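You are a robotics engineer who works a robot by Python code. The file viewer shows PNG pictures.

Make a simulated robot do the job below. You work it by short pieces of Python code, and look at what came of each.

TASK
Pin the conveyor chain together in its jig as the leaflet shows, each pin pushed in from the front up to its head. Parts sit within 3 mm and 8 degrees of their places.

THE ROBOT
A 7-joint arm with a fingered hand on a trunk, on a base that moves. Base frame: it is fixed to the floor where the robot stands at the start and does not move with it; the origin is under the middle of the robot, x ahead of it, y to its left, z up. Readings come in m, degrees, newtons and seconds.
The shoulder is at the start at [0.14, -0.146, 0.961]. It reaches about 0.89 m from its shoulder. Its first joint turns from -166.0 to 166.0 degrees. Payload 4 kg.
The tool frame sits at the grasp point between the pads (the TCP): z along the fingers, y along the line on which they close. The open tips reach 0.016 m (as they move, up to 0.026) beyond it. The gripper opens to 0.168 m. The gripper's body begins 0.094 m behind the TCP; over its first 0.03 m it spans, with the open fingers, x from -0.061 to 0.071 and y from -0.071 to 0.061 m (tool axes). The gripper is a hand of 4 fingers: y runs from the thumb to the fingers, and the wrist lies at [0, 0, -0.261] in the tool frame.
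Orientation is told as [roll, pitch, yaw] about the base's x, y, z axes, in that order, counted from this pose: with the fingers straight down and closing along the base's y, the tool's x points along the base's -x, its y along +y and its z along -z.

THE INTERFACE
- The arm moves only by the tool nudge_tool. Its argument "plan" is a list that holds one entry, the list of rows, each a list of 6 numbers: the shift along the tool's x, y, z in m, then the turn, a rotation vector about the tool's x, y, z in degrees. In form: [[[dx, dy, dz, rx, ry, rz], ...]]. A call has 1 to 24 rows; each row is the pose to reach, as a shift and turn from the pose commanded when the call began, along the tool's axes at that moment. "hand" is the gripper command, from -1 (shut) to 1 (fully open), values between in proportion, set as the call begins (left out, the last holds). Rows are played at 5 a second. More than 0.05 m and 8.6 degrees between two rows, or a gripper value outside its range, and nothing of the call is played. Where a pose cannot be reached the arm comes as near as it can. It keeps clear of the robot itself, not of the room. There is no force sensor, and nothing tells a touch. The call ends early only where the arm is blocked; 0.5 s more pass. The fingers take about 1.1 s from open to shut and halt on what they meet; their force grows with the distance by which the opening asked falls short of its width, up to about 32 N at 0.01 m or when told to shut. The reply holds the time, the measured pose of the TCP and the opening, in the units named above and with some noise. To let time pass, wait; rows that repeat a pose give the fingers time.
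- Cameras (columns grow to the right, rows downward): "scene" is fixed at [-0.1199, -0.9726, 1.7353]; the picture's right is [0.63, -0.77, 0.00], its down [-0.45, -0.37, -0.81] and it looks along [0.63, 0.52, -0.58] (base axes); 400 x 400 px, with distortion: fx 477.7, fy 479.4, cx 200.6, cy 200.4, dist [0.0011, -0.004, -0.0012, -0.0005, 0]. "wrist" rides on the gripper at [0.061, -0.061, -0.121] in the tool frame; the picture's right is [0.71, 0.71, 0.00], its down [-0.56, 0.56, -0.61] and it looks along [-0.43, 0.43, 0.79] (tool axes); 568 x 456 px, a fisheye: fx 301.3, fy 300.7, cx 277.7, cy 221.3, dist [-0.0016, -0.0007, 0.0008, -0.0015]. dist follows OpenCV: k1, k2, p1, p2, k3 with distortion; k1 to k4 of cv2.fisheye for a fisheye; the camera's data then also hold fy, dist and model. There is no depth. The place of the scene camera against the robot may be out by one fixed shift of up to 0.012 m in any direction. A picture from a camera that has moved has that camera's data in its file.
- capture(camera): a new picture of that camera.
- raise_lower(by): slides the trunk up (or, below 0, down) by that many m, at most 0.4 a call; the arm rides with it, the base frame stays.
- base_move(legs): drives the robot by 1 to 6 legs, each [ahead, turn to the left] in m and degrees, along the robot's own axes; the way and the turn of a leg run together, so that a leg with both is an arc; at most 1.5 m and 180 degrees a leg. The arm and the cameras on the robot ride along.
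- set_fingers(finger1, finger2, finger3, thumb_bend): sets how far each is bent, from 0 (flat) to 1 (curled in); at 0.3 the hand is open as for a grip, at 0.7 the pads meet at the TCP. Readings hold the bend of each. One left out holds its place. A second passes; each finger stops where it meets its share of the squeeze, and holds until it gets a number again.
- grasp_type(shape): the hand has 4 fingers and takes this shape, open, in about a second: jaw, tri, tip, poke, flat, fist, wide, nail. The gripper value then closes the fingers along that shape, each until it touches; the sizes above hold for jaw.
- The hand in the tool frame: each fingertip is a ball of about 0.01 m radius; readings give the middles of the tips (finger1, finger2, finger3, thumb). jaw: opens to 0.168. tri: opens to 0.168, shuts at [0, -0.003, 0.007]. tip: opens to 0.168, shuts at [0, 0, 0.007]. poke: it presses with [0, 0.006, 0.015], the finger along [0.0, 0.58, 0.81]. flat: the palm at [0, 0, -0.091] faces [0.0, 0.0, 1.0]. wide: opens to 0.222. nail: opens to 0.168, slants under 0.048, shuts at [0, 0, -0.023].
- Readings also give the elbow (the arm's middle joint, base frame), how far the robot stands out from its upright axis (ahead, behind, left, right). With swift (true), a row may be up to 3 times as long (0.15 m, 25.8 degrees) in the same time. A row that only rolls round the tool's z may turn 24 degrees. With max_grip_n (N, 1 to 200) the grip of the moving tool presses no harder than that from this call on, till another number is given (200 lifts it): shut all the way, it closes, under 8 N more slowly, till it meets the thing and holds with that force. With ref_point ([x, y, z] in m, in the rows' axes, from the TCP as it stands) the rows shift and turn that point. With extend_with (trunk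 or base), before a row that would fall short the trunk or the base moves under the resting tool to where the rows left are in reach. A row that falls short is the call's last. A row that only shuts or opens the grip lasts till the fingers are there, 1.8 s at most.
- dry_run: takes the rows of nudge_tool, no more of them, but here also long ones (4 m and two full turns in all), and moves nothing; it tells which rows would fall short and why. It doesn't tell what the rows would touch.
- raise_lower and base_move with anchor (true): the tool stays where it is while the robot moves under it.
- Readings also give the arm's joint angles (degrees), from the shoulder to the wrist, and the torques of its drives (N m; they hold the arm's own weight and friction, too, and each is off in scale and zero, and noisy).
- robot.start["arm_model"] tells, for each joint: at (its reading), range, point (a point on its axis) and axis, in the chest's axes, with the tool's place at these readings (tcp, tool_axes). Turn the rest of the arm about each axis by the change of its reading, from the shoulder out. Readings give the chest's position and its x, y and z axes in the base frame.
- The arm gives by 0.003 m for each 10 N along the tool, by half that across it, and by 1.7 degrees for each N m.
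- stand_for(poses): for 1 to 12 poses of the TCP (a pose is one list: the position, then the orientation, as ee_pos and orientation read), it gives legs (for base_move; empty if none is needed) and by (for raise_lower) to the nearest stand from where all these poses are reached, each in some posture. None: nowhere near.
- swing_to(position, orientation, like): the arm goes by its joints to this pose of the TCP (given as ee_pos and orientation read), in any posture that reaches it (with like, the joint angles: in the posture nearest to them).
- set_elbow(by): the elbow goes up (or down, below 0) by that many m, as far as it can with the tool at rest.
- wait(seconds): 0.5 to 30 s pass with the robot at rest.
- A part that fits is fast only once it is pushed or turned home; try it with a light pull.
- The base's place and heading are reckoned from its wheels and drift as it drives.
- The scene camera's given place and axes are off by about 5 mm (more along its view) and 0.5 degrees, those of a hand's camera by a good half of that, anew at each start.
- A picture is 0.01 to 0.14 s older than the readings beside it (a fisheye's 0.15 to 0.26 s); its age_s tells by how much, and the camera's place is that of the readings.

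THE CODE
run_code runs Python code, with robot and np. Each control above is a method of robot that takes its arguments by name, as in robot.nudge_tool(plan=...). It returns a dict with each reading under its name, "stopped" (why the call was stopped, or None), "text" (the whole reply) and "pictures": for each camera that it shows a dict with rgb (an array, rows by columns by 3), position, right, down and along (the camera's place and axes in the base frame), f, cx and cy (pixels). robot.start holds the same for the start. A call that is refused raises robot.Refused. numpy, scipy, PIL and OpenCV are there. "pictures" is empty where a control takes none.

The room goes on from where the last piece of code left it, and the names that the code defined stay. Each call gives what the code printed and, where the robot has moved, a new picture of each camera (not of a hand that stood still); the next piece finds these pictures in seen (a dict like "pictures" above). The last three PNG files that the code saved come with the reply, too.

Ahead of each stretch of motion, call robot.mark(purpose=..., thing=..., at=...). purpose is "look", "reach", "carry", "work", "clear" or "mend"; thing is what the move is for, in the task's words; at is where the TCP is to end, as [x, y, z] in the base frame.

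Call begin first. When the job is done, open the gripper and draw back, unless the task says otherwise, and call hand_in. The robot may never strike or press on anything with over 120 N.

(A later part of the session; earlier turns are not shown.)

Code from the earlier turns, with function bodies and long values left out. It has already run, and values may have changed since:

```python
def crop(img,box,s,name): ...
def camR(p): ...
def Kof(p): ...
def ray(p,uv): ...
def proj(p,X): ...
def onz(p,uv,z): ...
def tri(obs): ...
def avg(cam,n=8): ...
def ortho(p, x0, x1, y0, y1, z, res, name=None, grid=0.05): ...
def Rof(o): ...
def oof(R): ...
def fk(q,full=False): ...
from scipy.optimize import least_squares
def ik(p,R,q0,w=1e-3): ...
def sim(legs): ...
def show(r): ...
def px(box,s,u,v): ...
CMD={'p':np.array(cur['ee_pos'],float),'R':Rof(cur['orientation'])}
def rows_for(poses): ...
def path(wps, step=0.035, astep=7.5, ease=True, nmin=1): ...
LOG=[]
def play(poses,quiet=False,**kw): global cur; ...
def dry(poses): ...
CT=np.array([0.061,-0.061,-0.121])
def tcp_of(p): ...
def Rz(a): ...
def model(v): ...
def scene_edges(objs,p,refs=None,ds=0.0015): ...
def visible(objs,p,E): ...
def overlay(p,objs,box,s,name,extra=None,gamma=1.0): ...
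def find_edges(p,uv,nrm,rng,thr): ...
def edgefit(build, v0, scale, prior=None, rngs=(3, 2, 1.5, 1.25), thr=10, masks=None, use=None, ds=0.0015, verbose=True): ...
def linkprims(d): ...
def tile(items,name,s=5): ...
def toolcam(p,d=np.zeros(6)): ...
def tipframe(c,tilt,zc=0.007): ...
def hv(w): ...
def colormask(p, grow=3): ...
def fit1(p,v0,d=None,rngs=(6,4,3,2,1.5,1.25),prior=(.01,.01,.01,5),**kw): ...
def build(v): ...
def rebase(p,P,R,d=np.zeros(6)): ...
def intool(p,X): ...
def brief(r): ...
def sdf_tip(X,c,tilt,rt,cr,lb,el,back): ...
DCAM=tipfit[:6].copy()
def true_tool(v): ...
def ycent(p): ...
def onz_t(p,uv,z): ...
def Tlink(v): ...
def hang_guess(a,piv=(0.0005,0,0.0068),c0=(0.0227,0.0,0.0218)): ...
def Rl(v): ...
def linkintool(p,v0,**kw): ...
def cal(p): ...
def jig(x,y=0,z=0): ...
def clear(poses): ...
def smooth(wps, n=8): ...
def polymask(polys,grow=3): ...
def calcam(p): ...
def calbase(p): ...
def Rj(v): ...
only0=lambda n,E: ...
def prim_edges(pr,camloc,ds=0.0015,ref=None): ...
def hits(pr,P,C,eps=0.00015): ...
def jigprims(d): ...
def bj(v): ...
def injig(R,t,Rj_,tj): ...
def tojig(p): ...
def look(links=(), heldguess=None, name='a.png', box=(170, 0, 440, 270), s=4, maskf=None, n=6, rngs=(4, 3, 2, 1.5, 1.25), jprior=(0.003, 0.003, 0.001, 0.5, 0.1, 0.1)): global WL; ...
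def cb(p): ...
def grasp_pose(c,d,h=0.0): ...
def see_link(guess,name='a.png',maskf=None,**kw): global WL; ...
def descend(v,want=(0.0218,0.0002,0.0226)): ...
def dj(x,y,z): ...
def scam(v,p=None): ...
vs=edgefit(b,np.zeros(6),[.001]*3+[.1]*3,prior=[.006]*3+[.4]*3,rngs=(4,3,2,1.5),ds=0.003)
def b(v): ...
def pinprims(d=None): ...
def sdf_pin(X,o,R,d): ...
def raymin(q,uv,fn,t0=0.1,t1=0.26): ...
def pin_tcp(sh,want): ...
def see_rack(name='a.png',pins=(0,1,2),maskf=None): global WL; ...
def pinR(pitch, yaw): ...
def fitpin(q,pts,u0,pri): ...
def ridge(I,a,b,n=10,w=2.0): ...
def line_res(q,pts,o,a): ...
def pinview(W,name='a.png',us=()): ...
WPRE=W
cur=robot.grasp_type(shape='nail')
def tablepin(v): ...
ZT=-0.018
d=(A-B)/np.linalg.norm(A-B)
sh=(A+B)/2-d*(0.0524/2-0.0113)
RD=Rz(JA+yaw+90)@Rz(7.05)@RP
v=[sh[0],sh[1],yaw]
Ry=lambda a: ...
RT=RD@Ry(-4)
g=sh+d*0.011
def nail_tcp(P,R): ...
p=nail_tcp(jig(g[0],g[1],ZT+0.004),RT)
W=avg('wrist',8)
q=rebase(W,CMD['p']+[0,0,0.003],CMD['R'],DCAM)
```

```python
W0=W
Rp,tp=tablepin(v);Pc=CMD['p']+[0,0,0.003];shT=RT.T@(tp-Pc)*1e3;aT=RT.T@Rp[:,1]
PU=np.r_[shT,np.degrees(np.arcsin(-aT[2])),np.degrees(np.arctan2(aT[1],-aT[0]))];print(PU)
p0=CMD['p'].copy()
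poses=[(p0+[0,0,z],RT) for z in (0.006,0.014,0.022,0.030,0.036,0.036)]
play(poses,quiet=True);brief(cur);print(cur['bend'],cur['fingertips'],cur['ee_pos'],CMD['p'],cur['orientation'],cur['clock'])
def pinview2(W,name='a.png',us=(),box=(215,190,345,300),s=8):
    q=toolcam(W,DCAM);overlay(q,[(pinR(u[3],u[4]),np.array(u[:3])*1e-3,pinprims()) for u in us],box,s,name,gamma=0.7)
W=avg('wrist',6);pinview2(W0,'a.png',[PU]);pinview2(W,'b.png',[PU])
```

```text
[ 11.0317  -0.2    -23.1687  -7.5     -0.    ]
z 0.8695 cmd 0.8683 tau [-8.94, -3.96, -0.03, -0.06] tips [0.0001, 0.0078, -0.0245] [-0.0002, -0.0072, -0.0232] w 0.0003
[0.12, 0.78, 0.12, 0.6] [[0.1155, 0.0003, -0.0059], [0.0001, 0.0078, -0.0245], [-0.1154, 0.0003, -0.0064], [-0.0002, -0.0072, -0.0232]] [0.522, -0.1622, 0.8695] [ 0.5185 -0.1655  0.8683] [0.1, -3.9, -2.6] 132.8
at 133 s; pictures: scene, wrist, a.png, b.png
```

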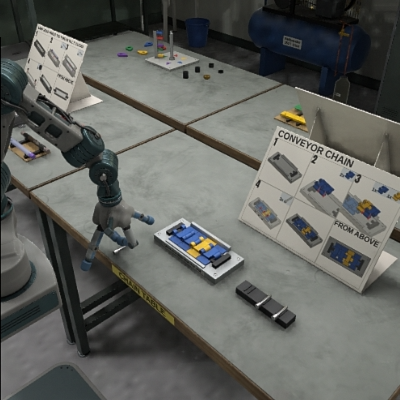

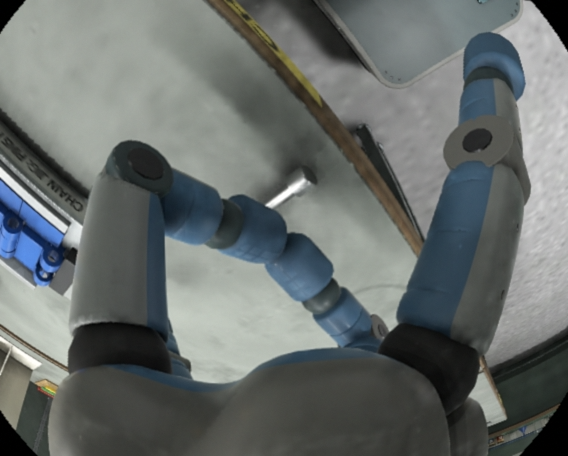

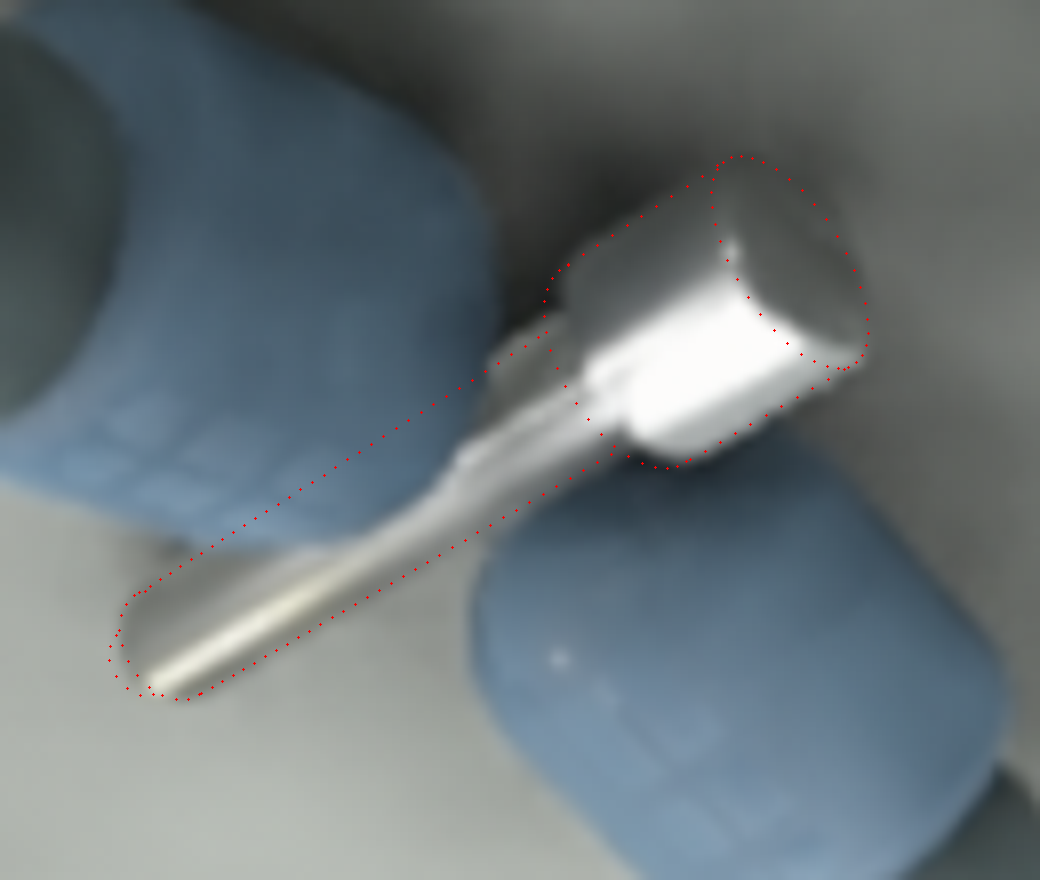

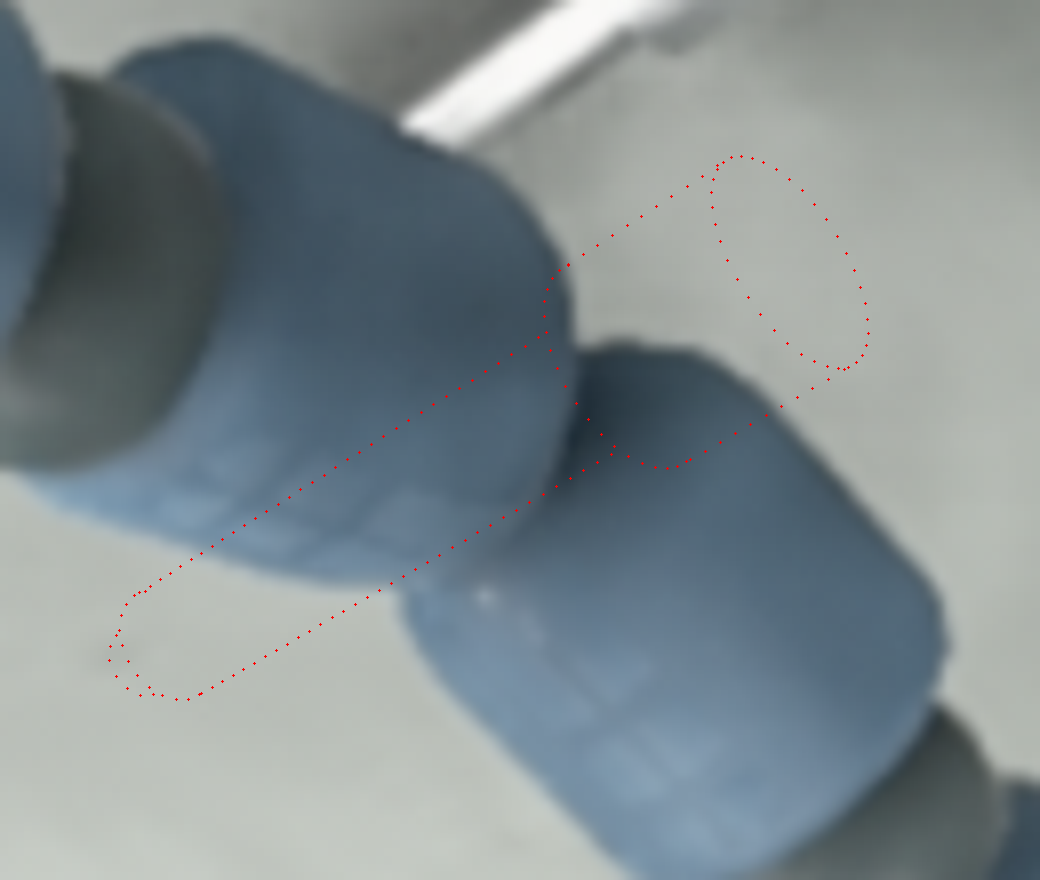

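```python
W=avg('wrist',8);q=rebase(W,CMD['p'],CMD['R'],DCAM)
overlay(q,[(*tablepin(v),pinprims())],(210,130,350,270),8,'a.png',gamma=0.7)
S=avg('scene',8);Sc=scam(vs,S);overlay(Sc,[(*tablepin([-0.1525,-0.165,0]),pinprims())],(95,220,155,280),16,'b.png')
print(len(LOG))
```

```text
65
at 133 s; pictures: a.png, b.png
```

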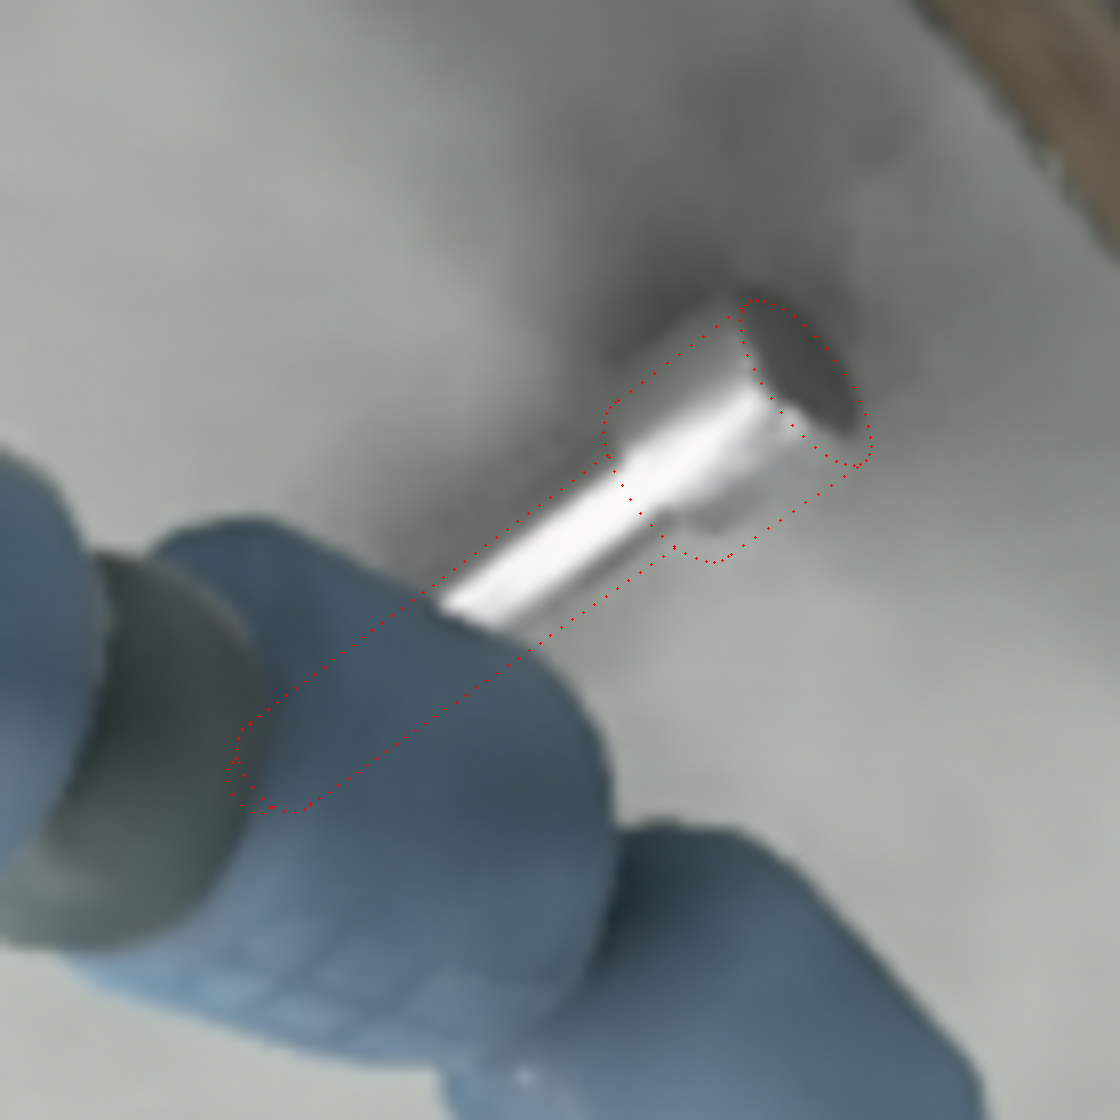

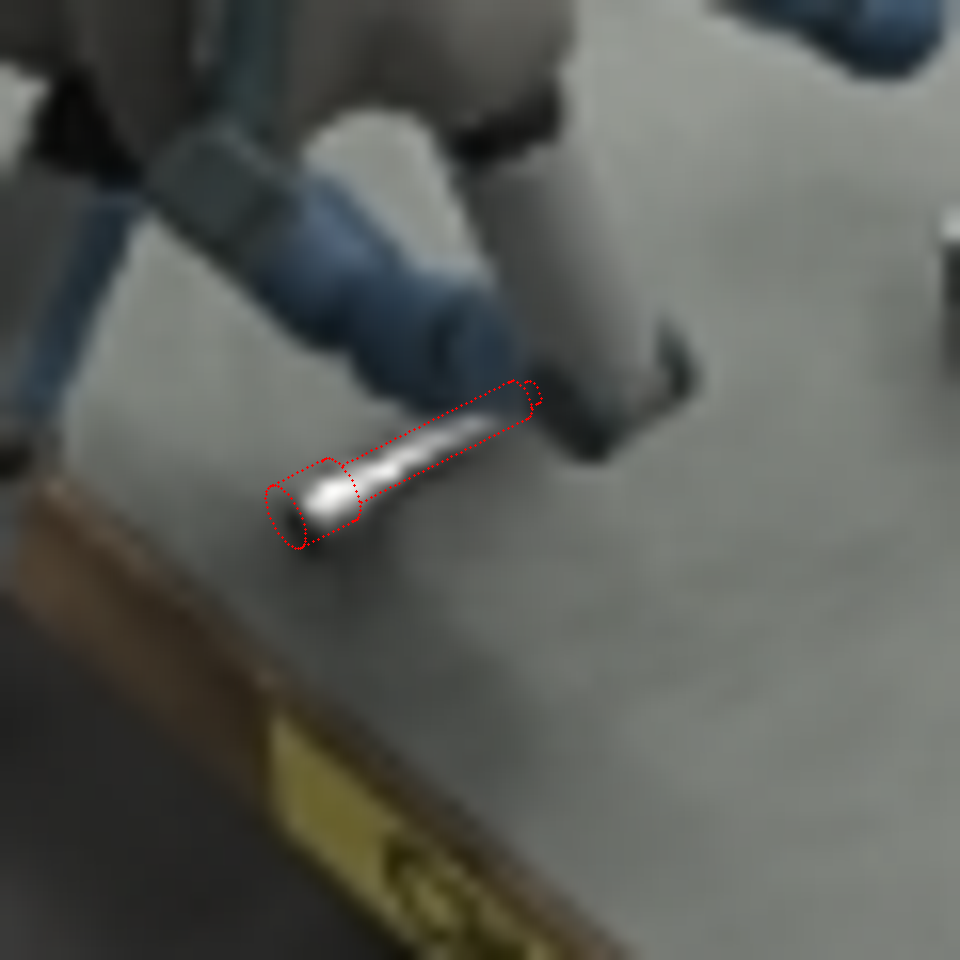

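```python
print(DCAM,CT)
def balls(W,tips,box,s,name,Rs=(0.0095,),d=None,us=()):
    q=toolcam(W,DCAM if d is None else d);pts=[]
    for c in tips:
        c=np.array(c);a=c-q['position'];D=np.linalg.norm(a);a/=D;u=np.cross(a,[0,0,1.]);u/=np.linalg.norm(u);w=np.cross(a,u)
        for R in Rs:
            t=np.linspace(0,2*np.pi,36,endpoint=False);pts+=list(c-a*R*R/D+R*np.sqrt(1-R*R/D/D)*(np.outer(np.cos(t),u)+np.outer(np.sin(t),w)))
        pts.append(c)
    overlay(q,[(pinR(u[3],u[4]),np.array(u[:3])*1e-3,pinprims()) for u in us],box,s,name,extra=np.array(pts),gamma=0.7)
balls(W0,[[0.0003,0.0113,-0.0236],[0.0003,-0.0109,-0.0241]],(170,160,380,370),5,'a.png')
balls(WPRE,[[0.0,0.0119,0.0058],[-0.0005,-0.0109,0.0063]],(170,130,380,340),5,'b.png')
balls(WL,[[0.1239,0.0,-0.0122],[-0.0005,0.0889,0.0095],[0.0004,-0.0892,0.0076]],(60,0,560,380),2,'c.png')
```

```text
[ 0.0024 -0.0003  0.0036  0.0006  0.0014  0.0006] [ 0.061 -0.061 -0.121]
at 133 s; pictures: a.png, b.png, c.png
```

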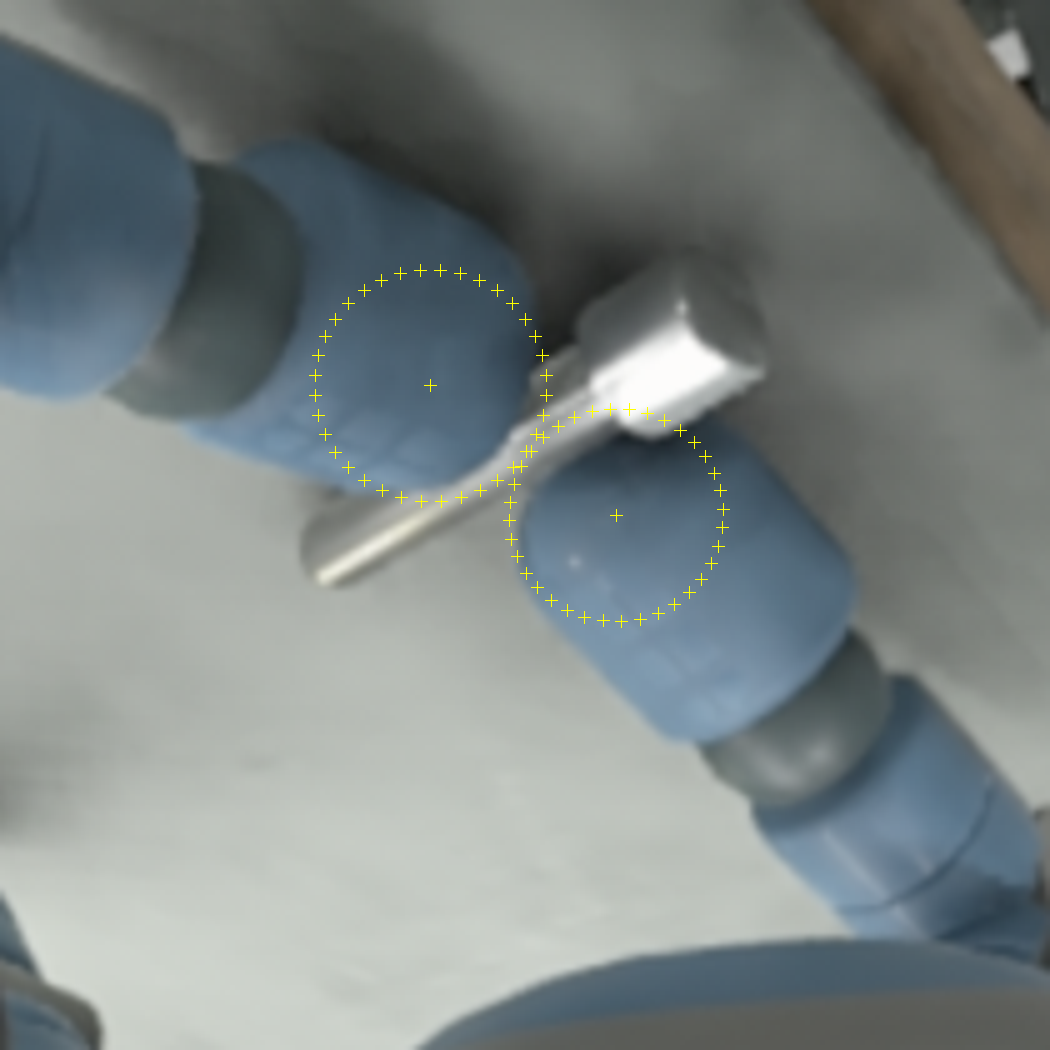

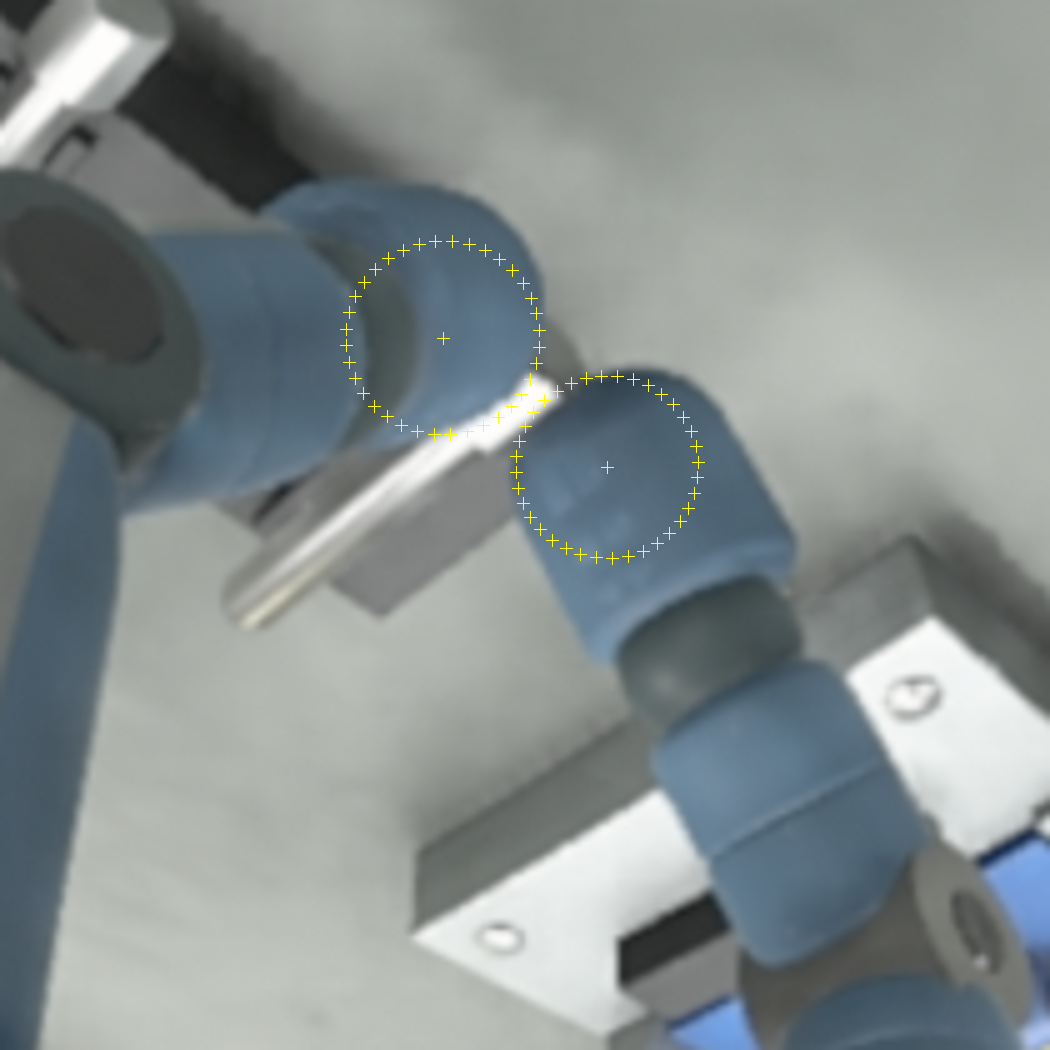

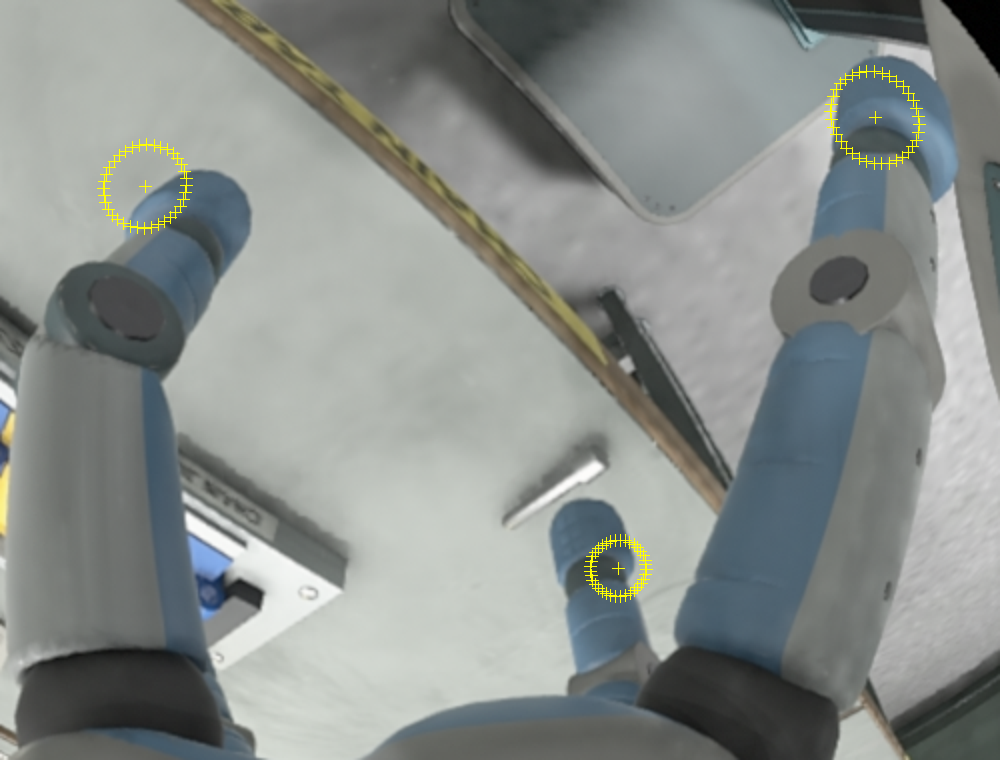

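```python
RH=RD@Ry(3.0)
TM=np.array([0,0.0,0.0062])
gh=sh-d*0.0062
def tip_tcp(P,R): return P-R@TM
robot.mark(purpose='mend',thing='first pin',at=tip_tcp(jig(gh[0],gh[1],ZT+0.007),RH).round(4).tolist())
play(path([(tip_tcp(jig(gh[0],gh[1],ZT+0.030),RH),RH)],step=0.02),hand=hv(0.03),max_grip_n=200,quiet=True);brief(cur)
cur=robot.grasp_type(shape='tip');brief(cur)
p1=tip_tcp(jig(gh[0],gh[1],ZT+0.028),RH);p2=tip_tcp(jig(gh[0],gh[1],ZT+0.014),RH)
poses=[(p1+(p2-p1)*t,RH) for t in (0,0.05,0.15,0.3,0.55,0.8,1,1,1)]
play(poses,hand=hv(0.021),quiet=True);brief(cur);print(cur['bend'],cur['fingertips'],cur['ee_pos'],CMD['p'],cur['orientation'],cur['clock'])
W=avg('wrist',8);q=rebase(W,CMD['p'],CMD['R'],DCAM)
overlay(q,[(*tablepin(v),pinprims())],(190,150,330,290),8,'a.png',gamma=0.7)
```

```text
z 0.8886 cmd 0.8879 tau [-8.67, -4.46, 0.24, 0.18] tips [-0.0009, 0.0246, -0.0225] [-0.0005, -0.0243, -0.0239] w 0.0294
z 0.8892 cmd 0.8879 tau [-9.28, -4.18, 0.2, 0.09] tips [-0.0008, 0.0895, 0.0072] [0.0003, -0.0911, 0.007] w 0.1639
z 0.872 cmd 0.8719 tau [-9.46, -3.8, 0.2, 0.09] tips [0.0006, 0.0225, 0.0071] [-0.0001, -0.0211, 0.0071] w 0.0236
[0.05, 0.63, 0.05, 0.65] [[0.1244, -0.0002, -0.0121], [0.0006, 0.0225, 0.0071], [-0.124, 0.0003, -0.0112], [-0.0001, -0.0211, 0.0071]] [0.503, -0.1631, 0.872] [ 0.5    -0.1649  0.8719] [0.2, 3.0, -2.5] 137.1
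at 137 s; pictures: scene, wrist, a.png
```

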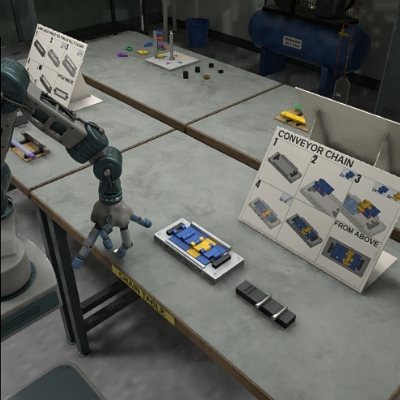

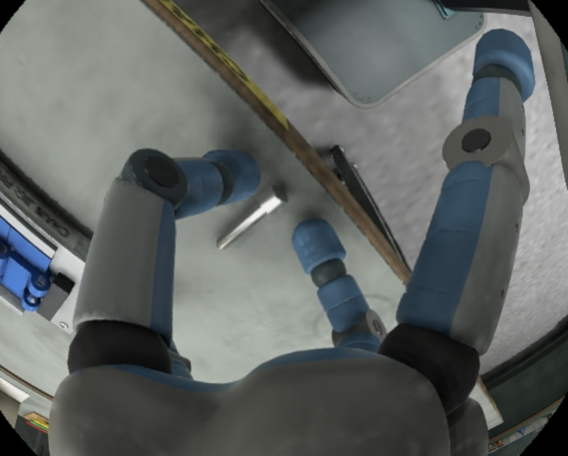

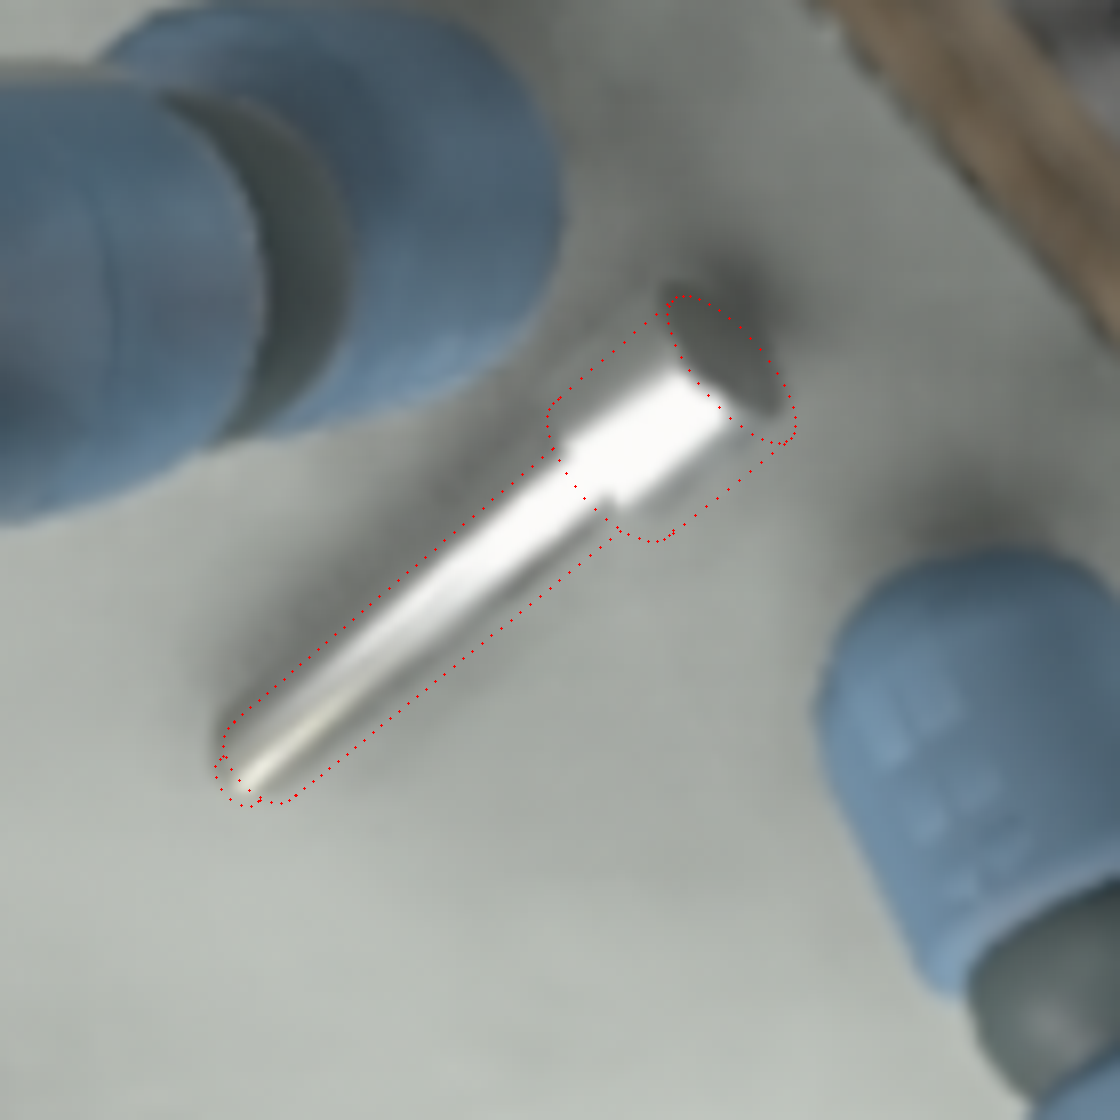

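```python
TM=np.array([0,0.0015,0.0070])
p=tip_tcp(jig(gh[0],gh[1],ZT+0.0065),RH)
play([(p+[0,0,0.002],RH),(p,RH),(p,RH)],quiet=True);brief(cur);print(cur['bend'],cur['fingertips'],cur['ee_pos'],CMD['p'],cur['orientation'],cur['clock'])
W=avg('wrist',8);q=rebase(W,CMD['p'],CMD['R'],DCAM)
overlay(q,[(*tablepin(v),pinprims())],(190,150,330,290),8,'a.png',gamma=0.7)
```

```text
z 0.8687 cmd 0.8652 tau [-8.08, -3.13, 0.07, -0.18] tips [0.0005, 0.0193, 0.0072] [0.0, -0.0201, 0.007] w 0.0211
[0.04, 0.65, 0.04, 0.65] [[0.1236, 0.0005, -0.0131], [0.0005, 0.0193, 0.0072], [-0.1244, 0.0006, -0.0126], [0.0, -0.0201, 0.007]] [0.5026, -0.1652, 0.8687] [ 0.5    -0.1664  0.8652] [0.1, 2.9, -2.5] 138.1
at 138 s; pictures: scene, wrist, a.png
```

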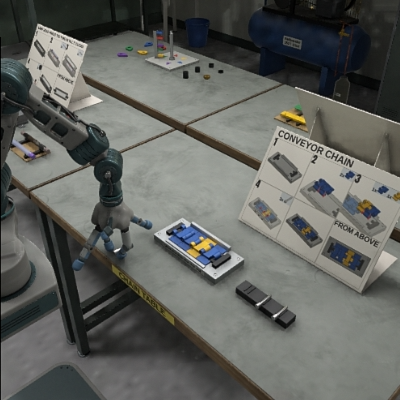

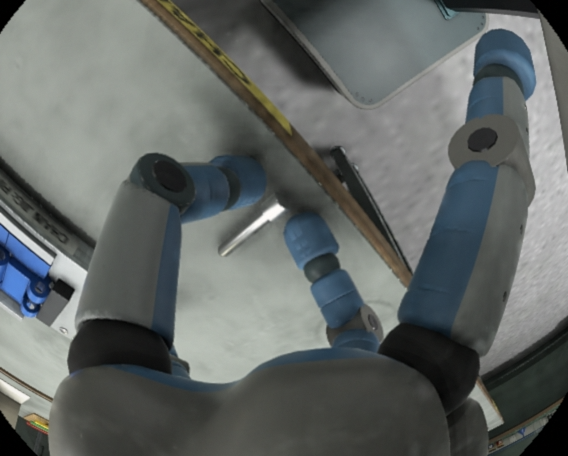

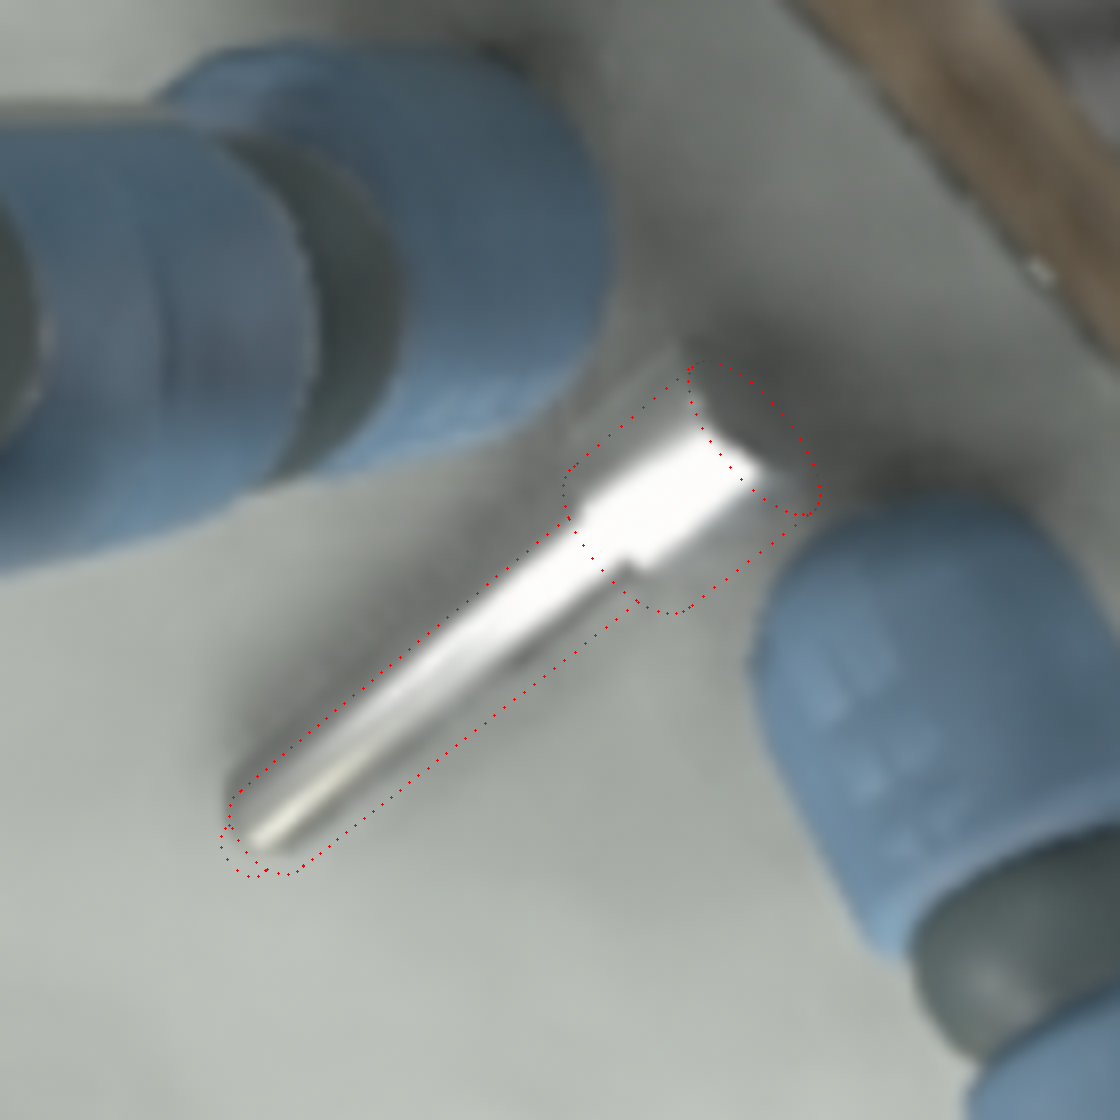

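```python
p=tip_tcp(jig(gh[0],gh[1],ZT+0.0055),RH)
play([(p,RH)]*3,hand=hv(0.002),max_grip_n=20,quiet=True);brief(cur);print(cur['bend'],cur['fingertips'],cur['ee_pos'],CMD['p'],cur['orientation'],cur['clock'])
W0=avg('wrist',8)
PU=np.array([-6.2,0,10.0,-0.5,0]);pinview(W0,'a.png',[PU])
```

```text
z 0.8686 cmd 0.8642 tau [-7.41, -2.59, 0.48, -0.19] tips [0.0, 0.0128, 0.0067] [0.0005, -0.0125, 0.0059] w 0.007
[0.05, 0.68, 0.05, 0.68] [[0.1234, 0.0, -0.0123], [0.0, 0.0128, 0.0067], [-0.124, 0.0001, -0.0121], [0.0005, -0.0125, 0.0059]] [0.503, -0.1652, 0.8686] [ 0.5    -0.1664  0.8642] [0.2, 2.8, -2.4] 139.2
at 139 s; pictures: scene, wrist, a.png
```

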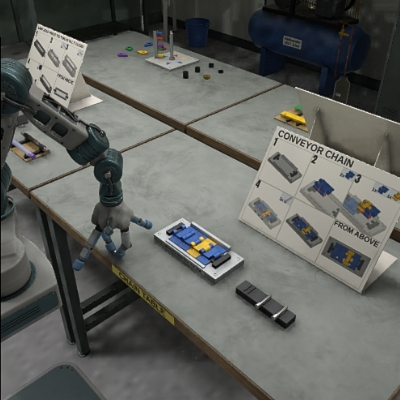

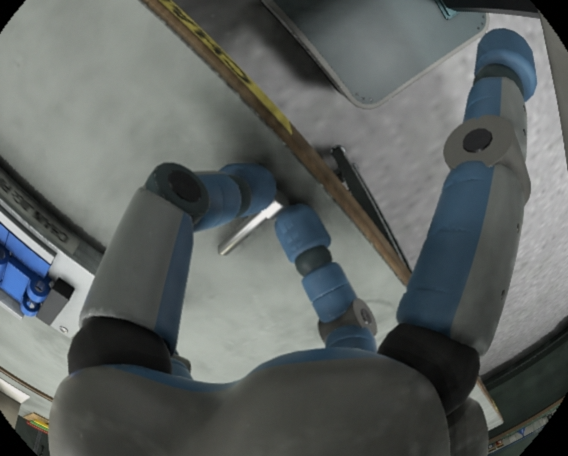

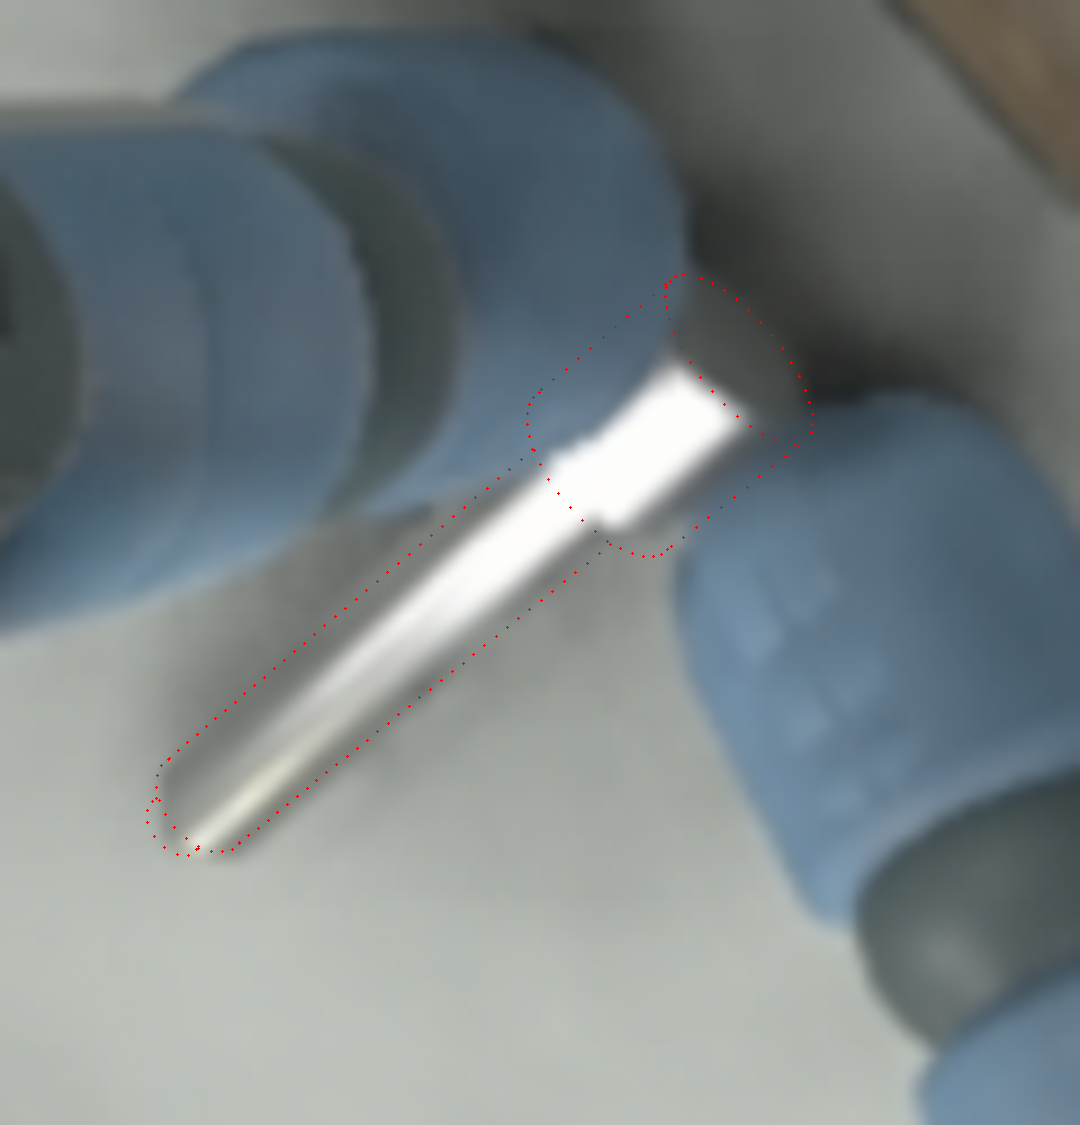

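```python
p0=CMD['p'].copy()
play([(p0+[0,0,0.0035],RH),(p0+[0,0,0.007],RH),(p0+[0,0,0.007],RH)],quiet=True);brief(cur);print(cur['bend'],cur['ee_pos'],cur['orientation'],cur['clock'])
W1=avg('wrist',8);pinview(W1,'b.png',[PU])
```

```text
z 0.8726 cmd 0.8712 tau [-9.57, -4.14, 0.28, 0.18] tips [-0.0003, 0.0119, 0.0061] [0.0005, -0.0125, 0.0059] w 0.0085
[0.08, 0.69, 0.08, 0.68] [0.503, -0.1652, 0.8726] [0.1, 3.0, -2.5] 140.0
at 140 s; pictures: scene, wrist, b.png
```

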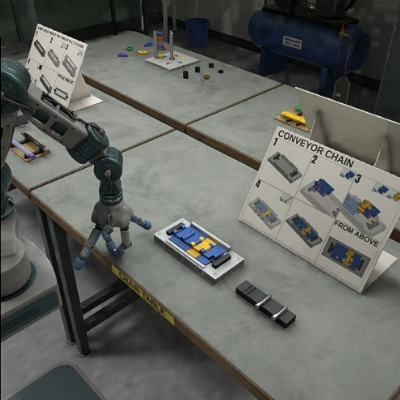

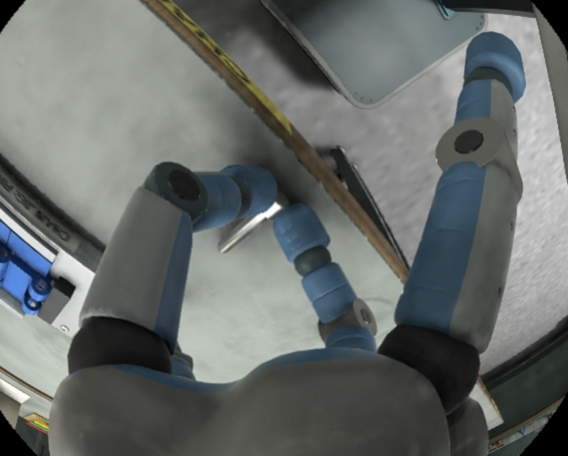

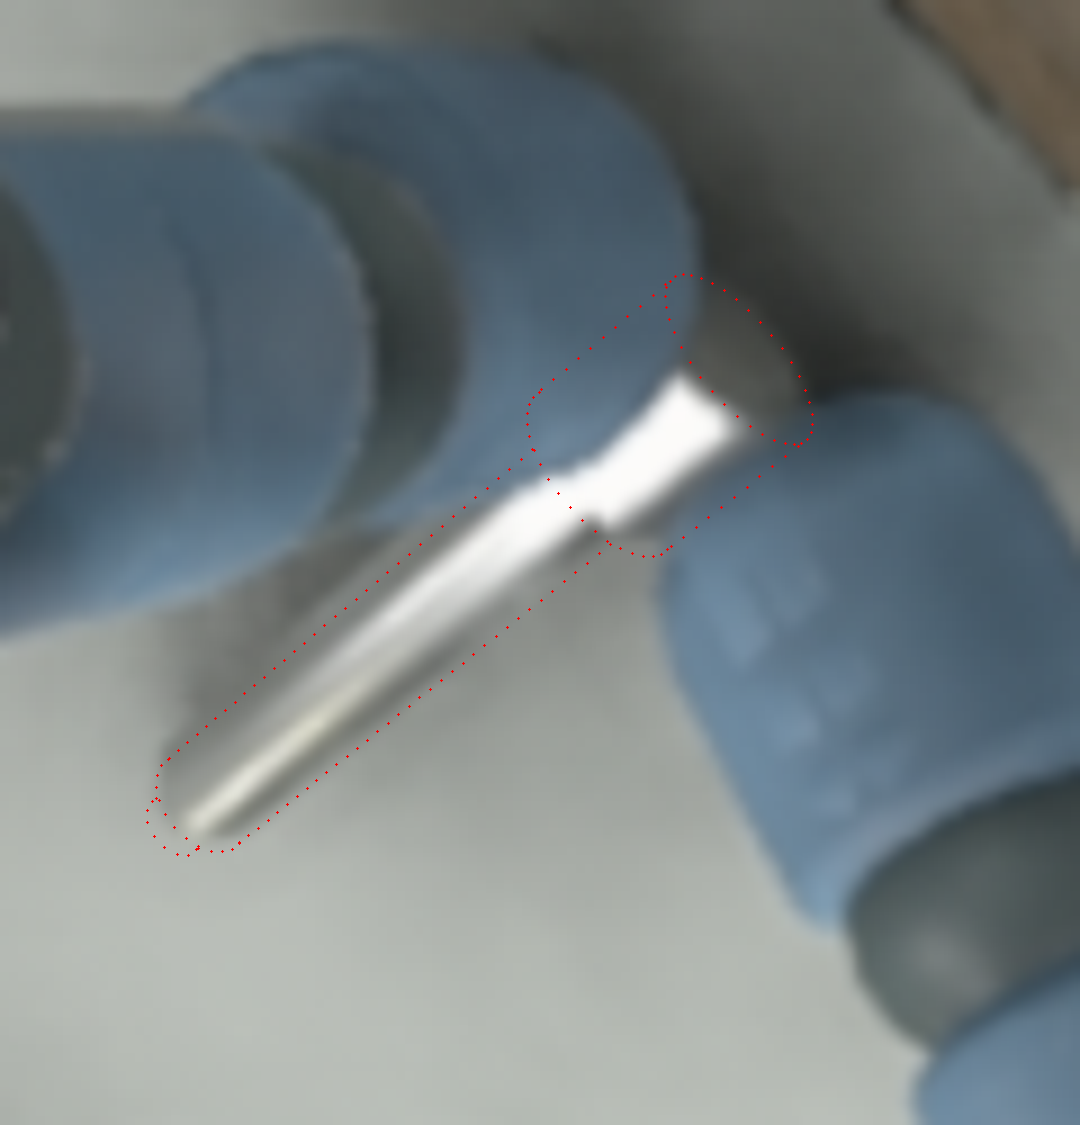

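```python
play([(p0+[0,0,z],RH) for z in (0.008,0.009,0.010,0.010)],quiet=True);brief(cur);print(cur['bend'],cur['ee_pos'],cur['orientation'],cur['clock'])
W2=avg('wrist',8);pinview(W2,'b.png',[PU])
```

```text
z 0.875 cmd 0.8742 tau [-8.97, -3.88, 0.19, 0.11] tips [-0.0003, 0.0119, 0.0061] [0.0005, -0.0125, 0.0059] w 0.0085
[0.08, 0.69, 0.08, 0.68] [0.5022, -0.1646, 0.875] [0.1, 2.9, -2.5] 140.9
at 141 s; pictures: scene, wrist, b.png
```

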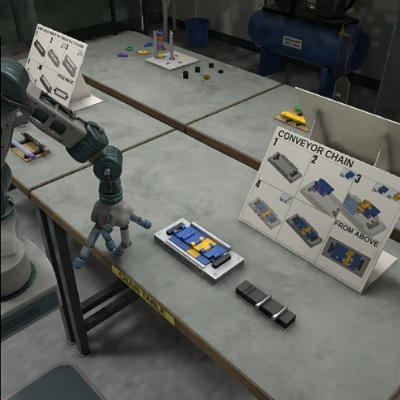

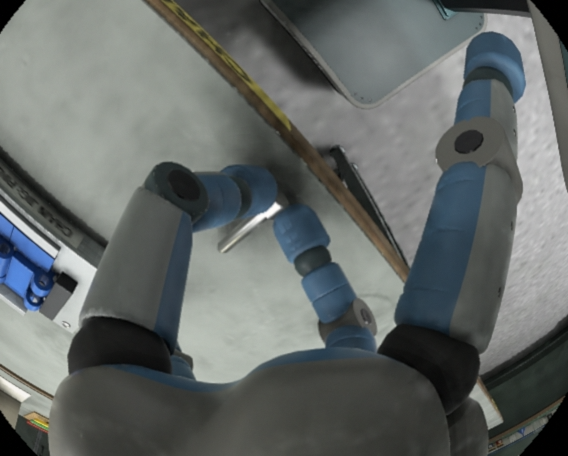

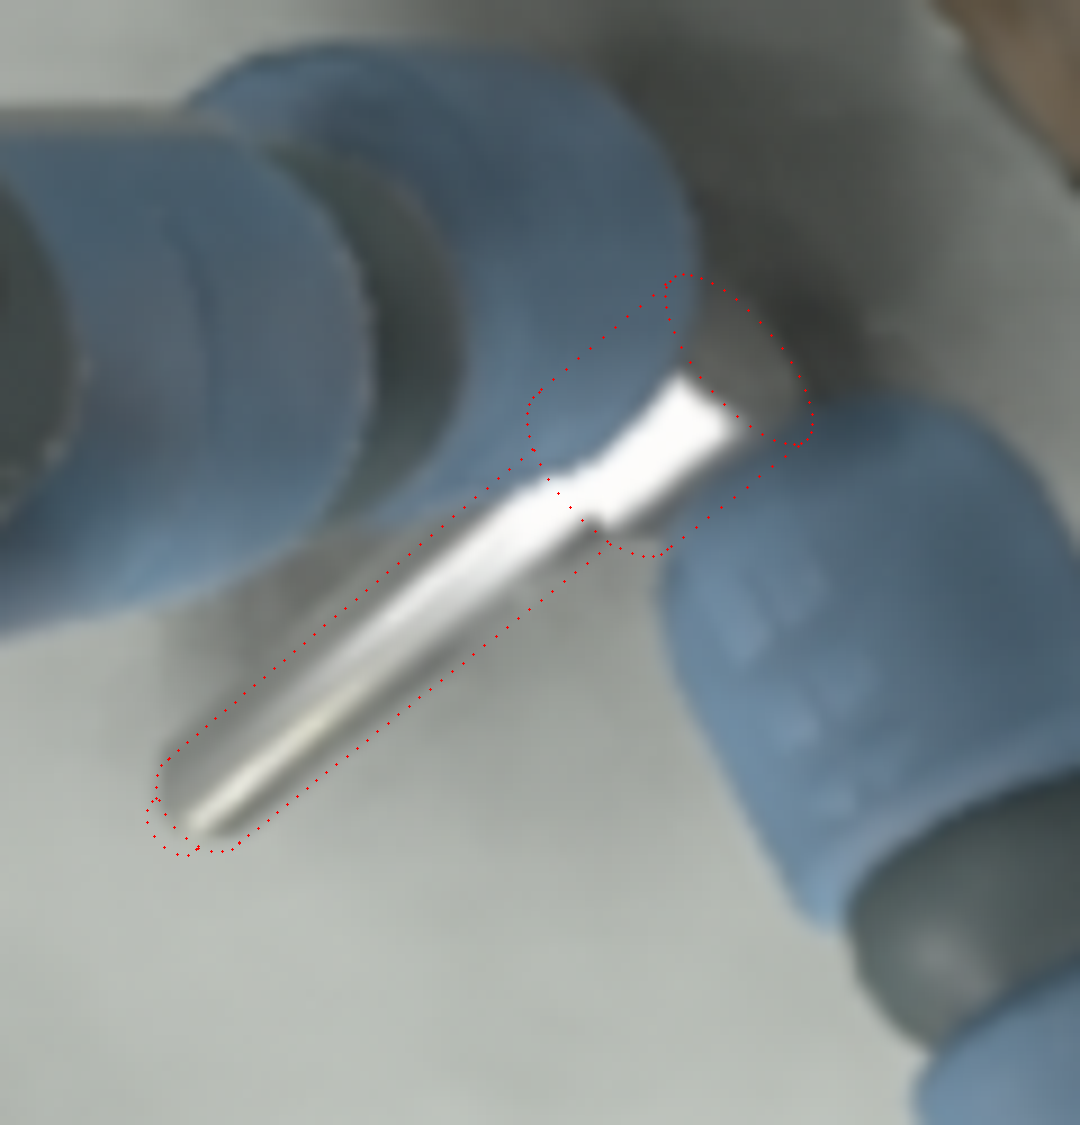

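```python
from scipy import ndimage as ndi
def shift_of(A,B,c,r=6):
    a=np.asarray(A['rgb'],float).mean(2);b=np.asarray(B['rgb'],float).mean(2)
    yy,xx=np.mgrid[-r:r+1,-r:r+1];m=(xx**2+yy**2<=r*r);X=xx[m]+c[0];Y=yy[m]+c[1];ta=ndi.map_coordinates(a,[Y,X],order=3)
    f=lambda s:(lambda tb:(tb-tb.mean())-(ta-ta.mean()))(ndi.map_coordinates(b,[Y+s[1],X+s[0]],order=3))
    best=min([least_squares(f,s0,diff_step=None,x_scale=1) for s0 in ([.01,.01],[.01,-2],[.01,2])],key=lambda s:s.cost);return best.x.round(2),round(np.sqrt(2*best.cost/m.sum()),1)
for n,c in (('tip',(223,251)),('shoulder',(267,217)),('end',(281,206))):
    print(n,shift_of(W0,W1,c),shift_of(W1,W2,c))
q=toolcam(W2,DCAM)
for X in ([-47.3,0,10.4],[-6.2,0,10]):
    X=np.array(X)*1e-3;u=proj(q,X[None])[0];print(u.round(1),[(proj(q,(X+e*1e-3)[None])[0]-u).round(2) for e in np.eye(3)])
pinview(W2,'b.png',[[-6.4,0,9.9,-3.0,0.2]])
```

```text
tip (array([ 0.05, -2.41]), np.float64(5.7)) (array([ 0.14, -0.11]), np.float64(3.8))
shoulder (array([-0.34, -0.13]), np.float64(11.5)) (array([-0.  , -0.03]), np.float64(2.1))
end (array([-0.73,  0.74]), np.float64(6.4)) (array([-0.1, -0. ]), np.float64(3.3))
[218.7 251.4] [array([ 1.01, -0.85]), array([1.32, 0.88]), array([ 0.24, -1.15])]
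[266.4 212. ] [array([ 1.32, -1.1 ]), array([1.38, 1.09]), array([ 0.06, -1.12])]
at 141 s; pictures: b.png
```

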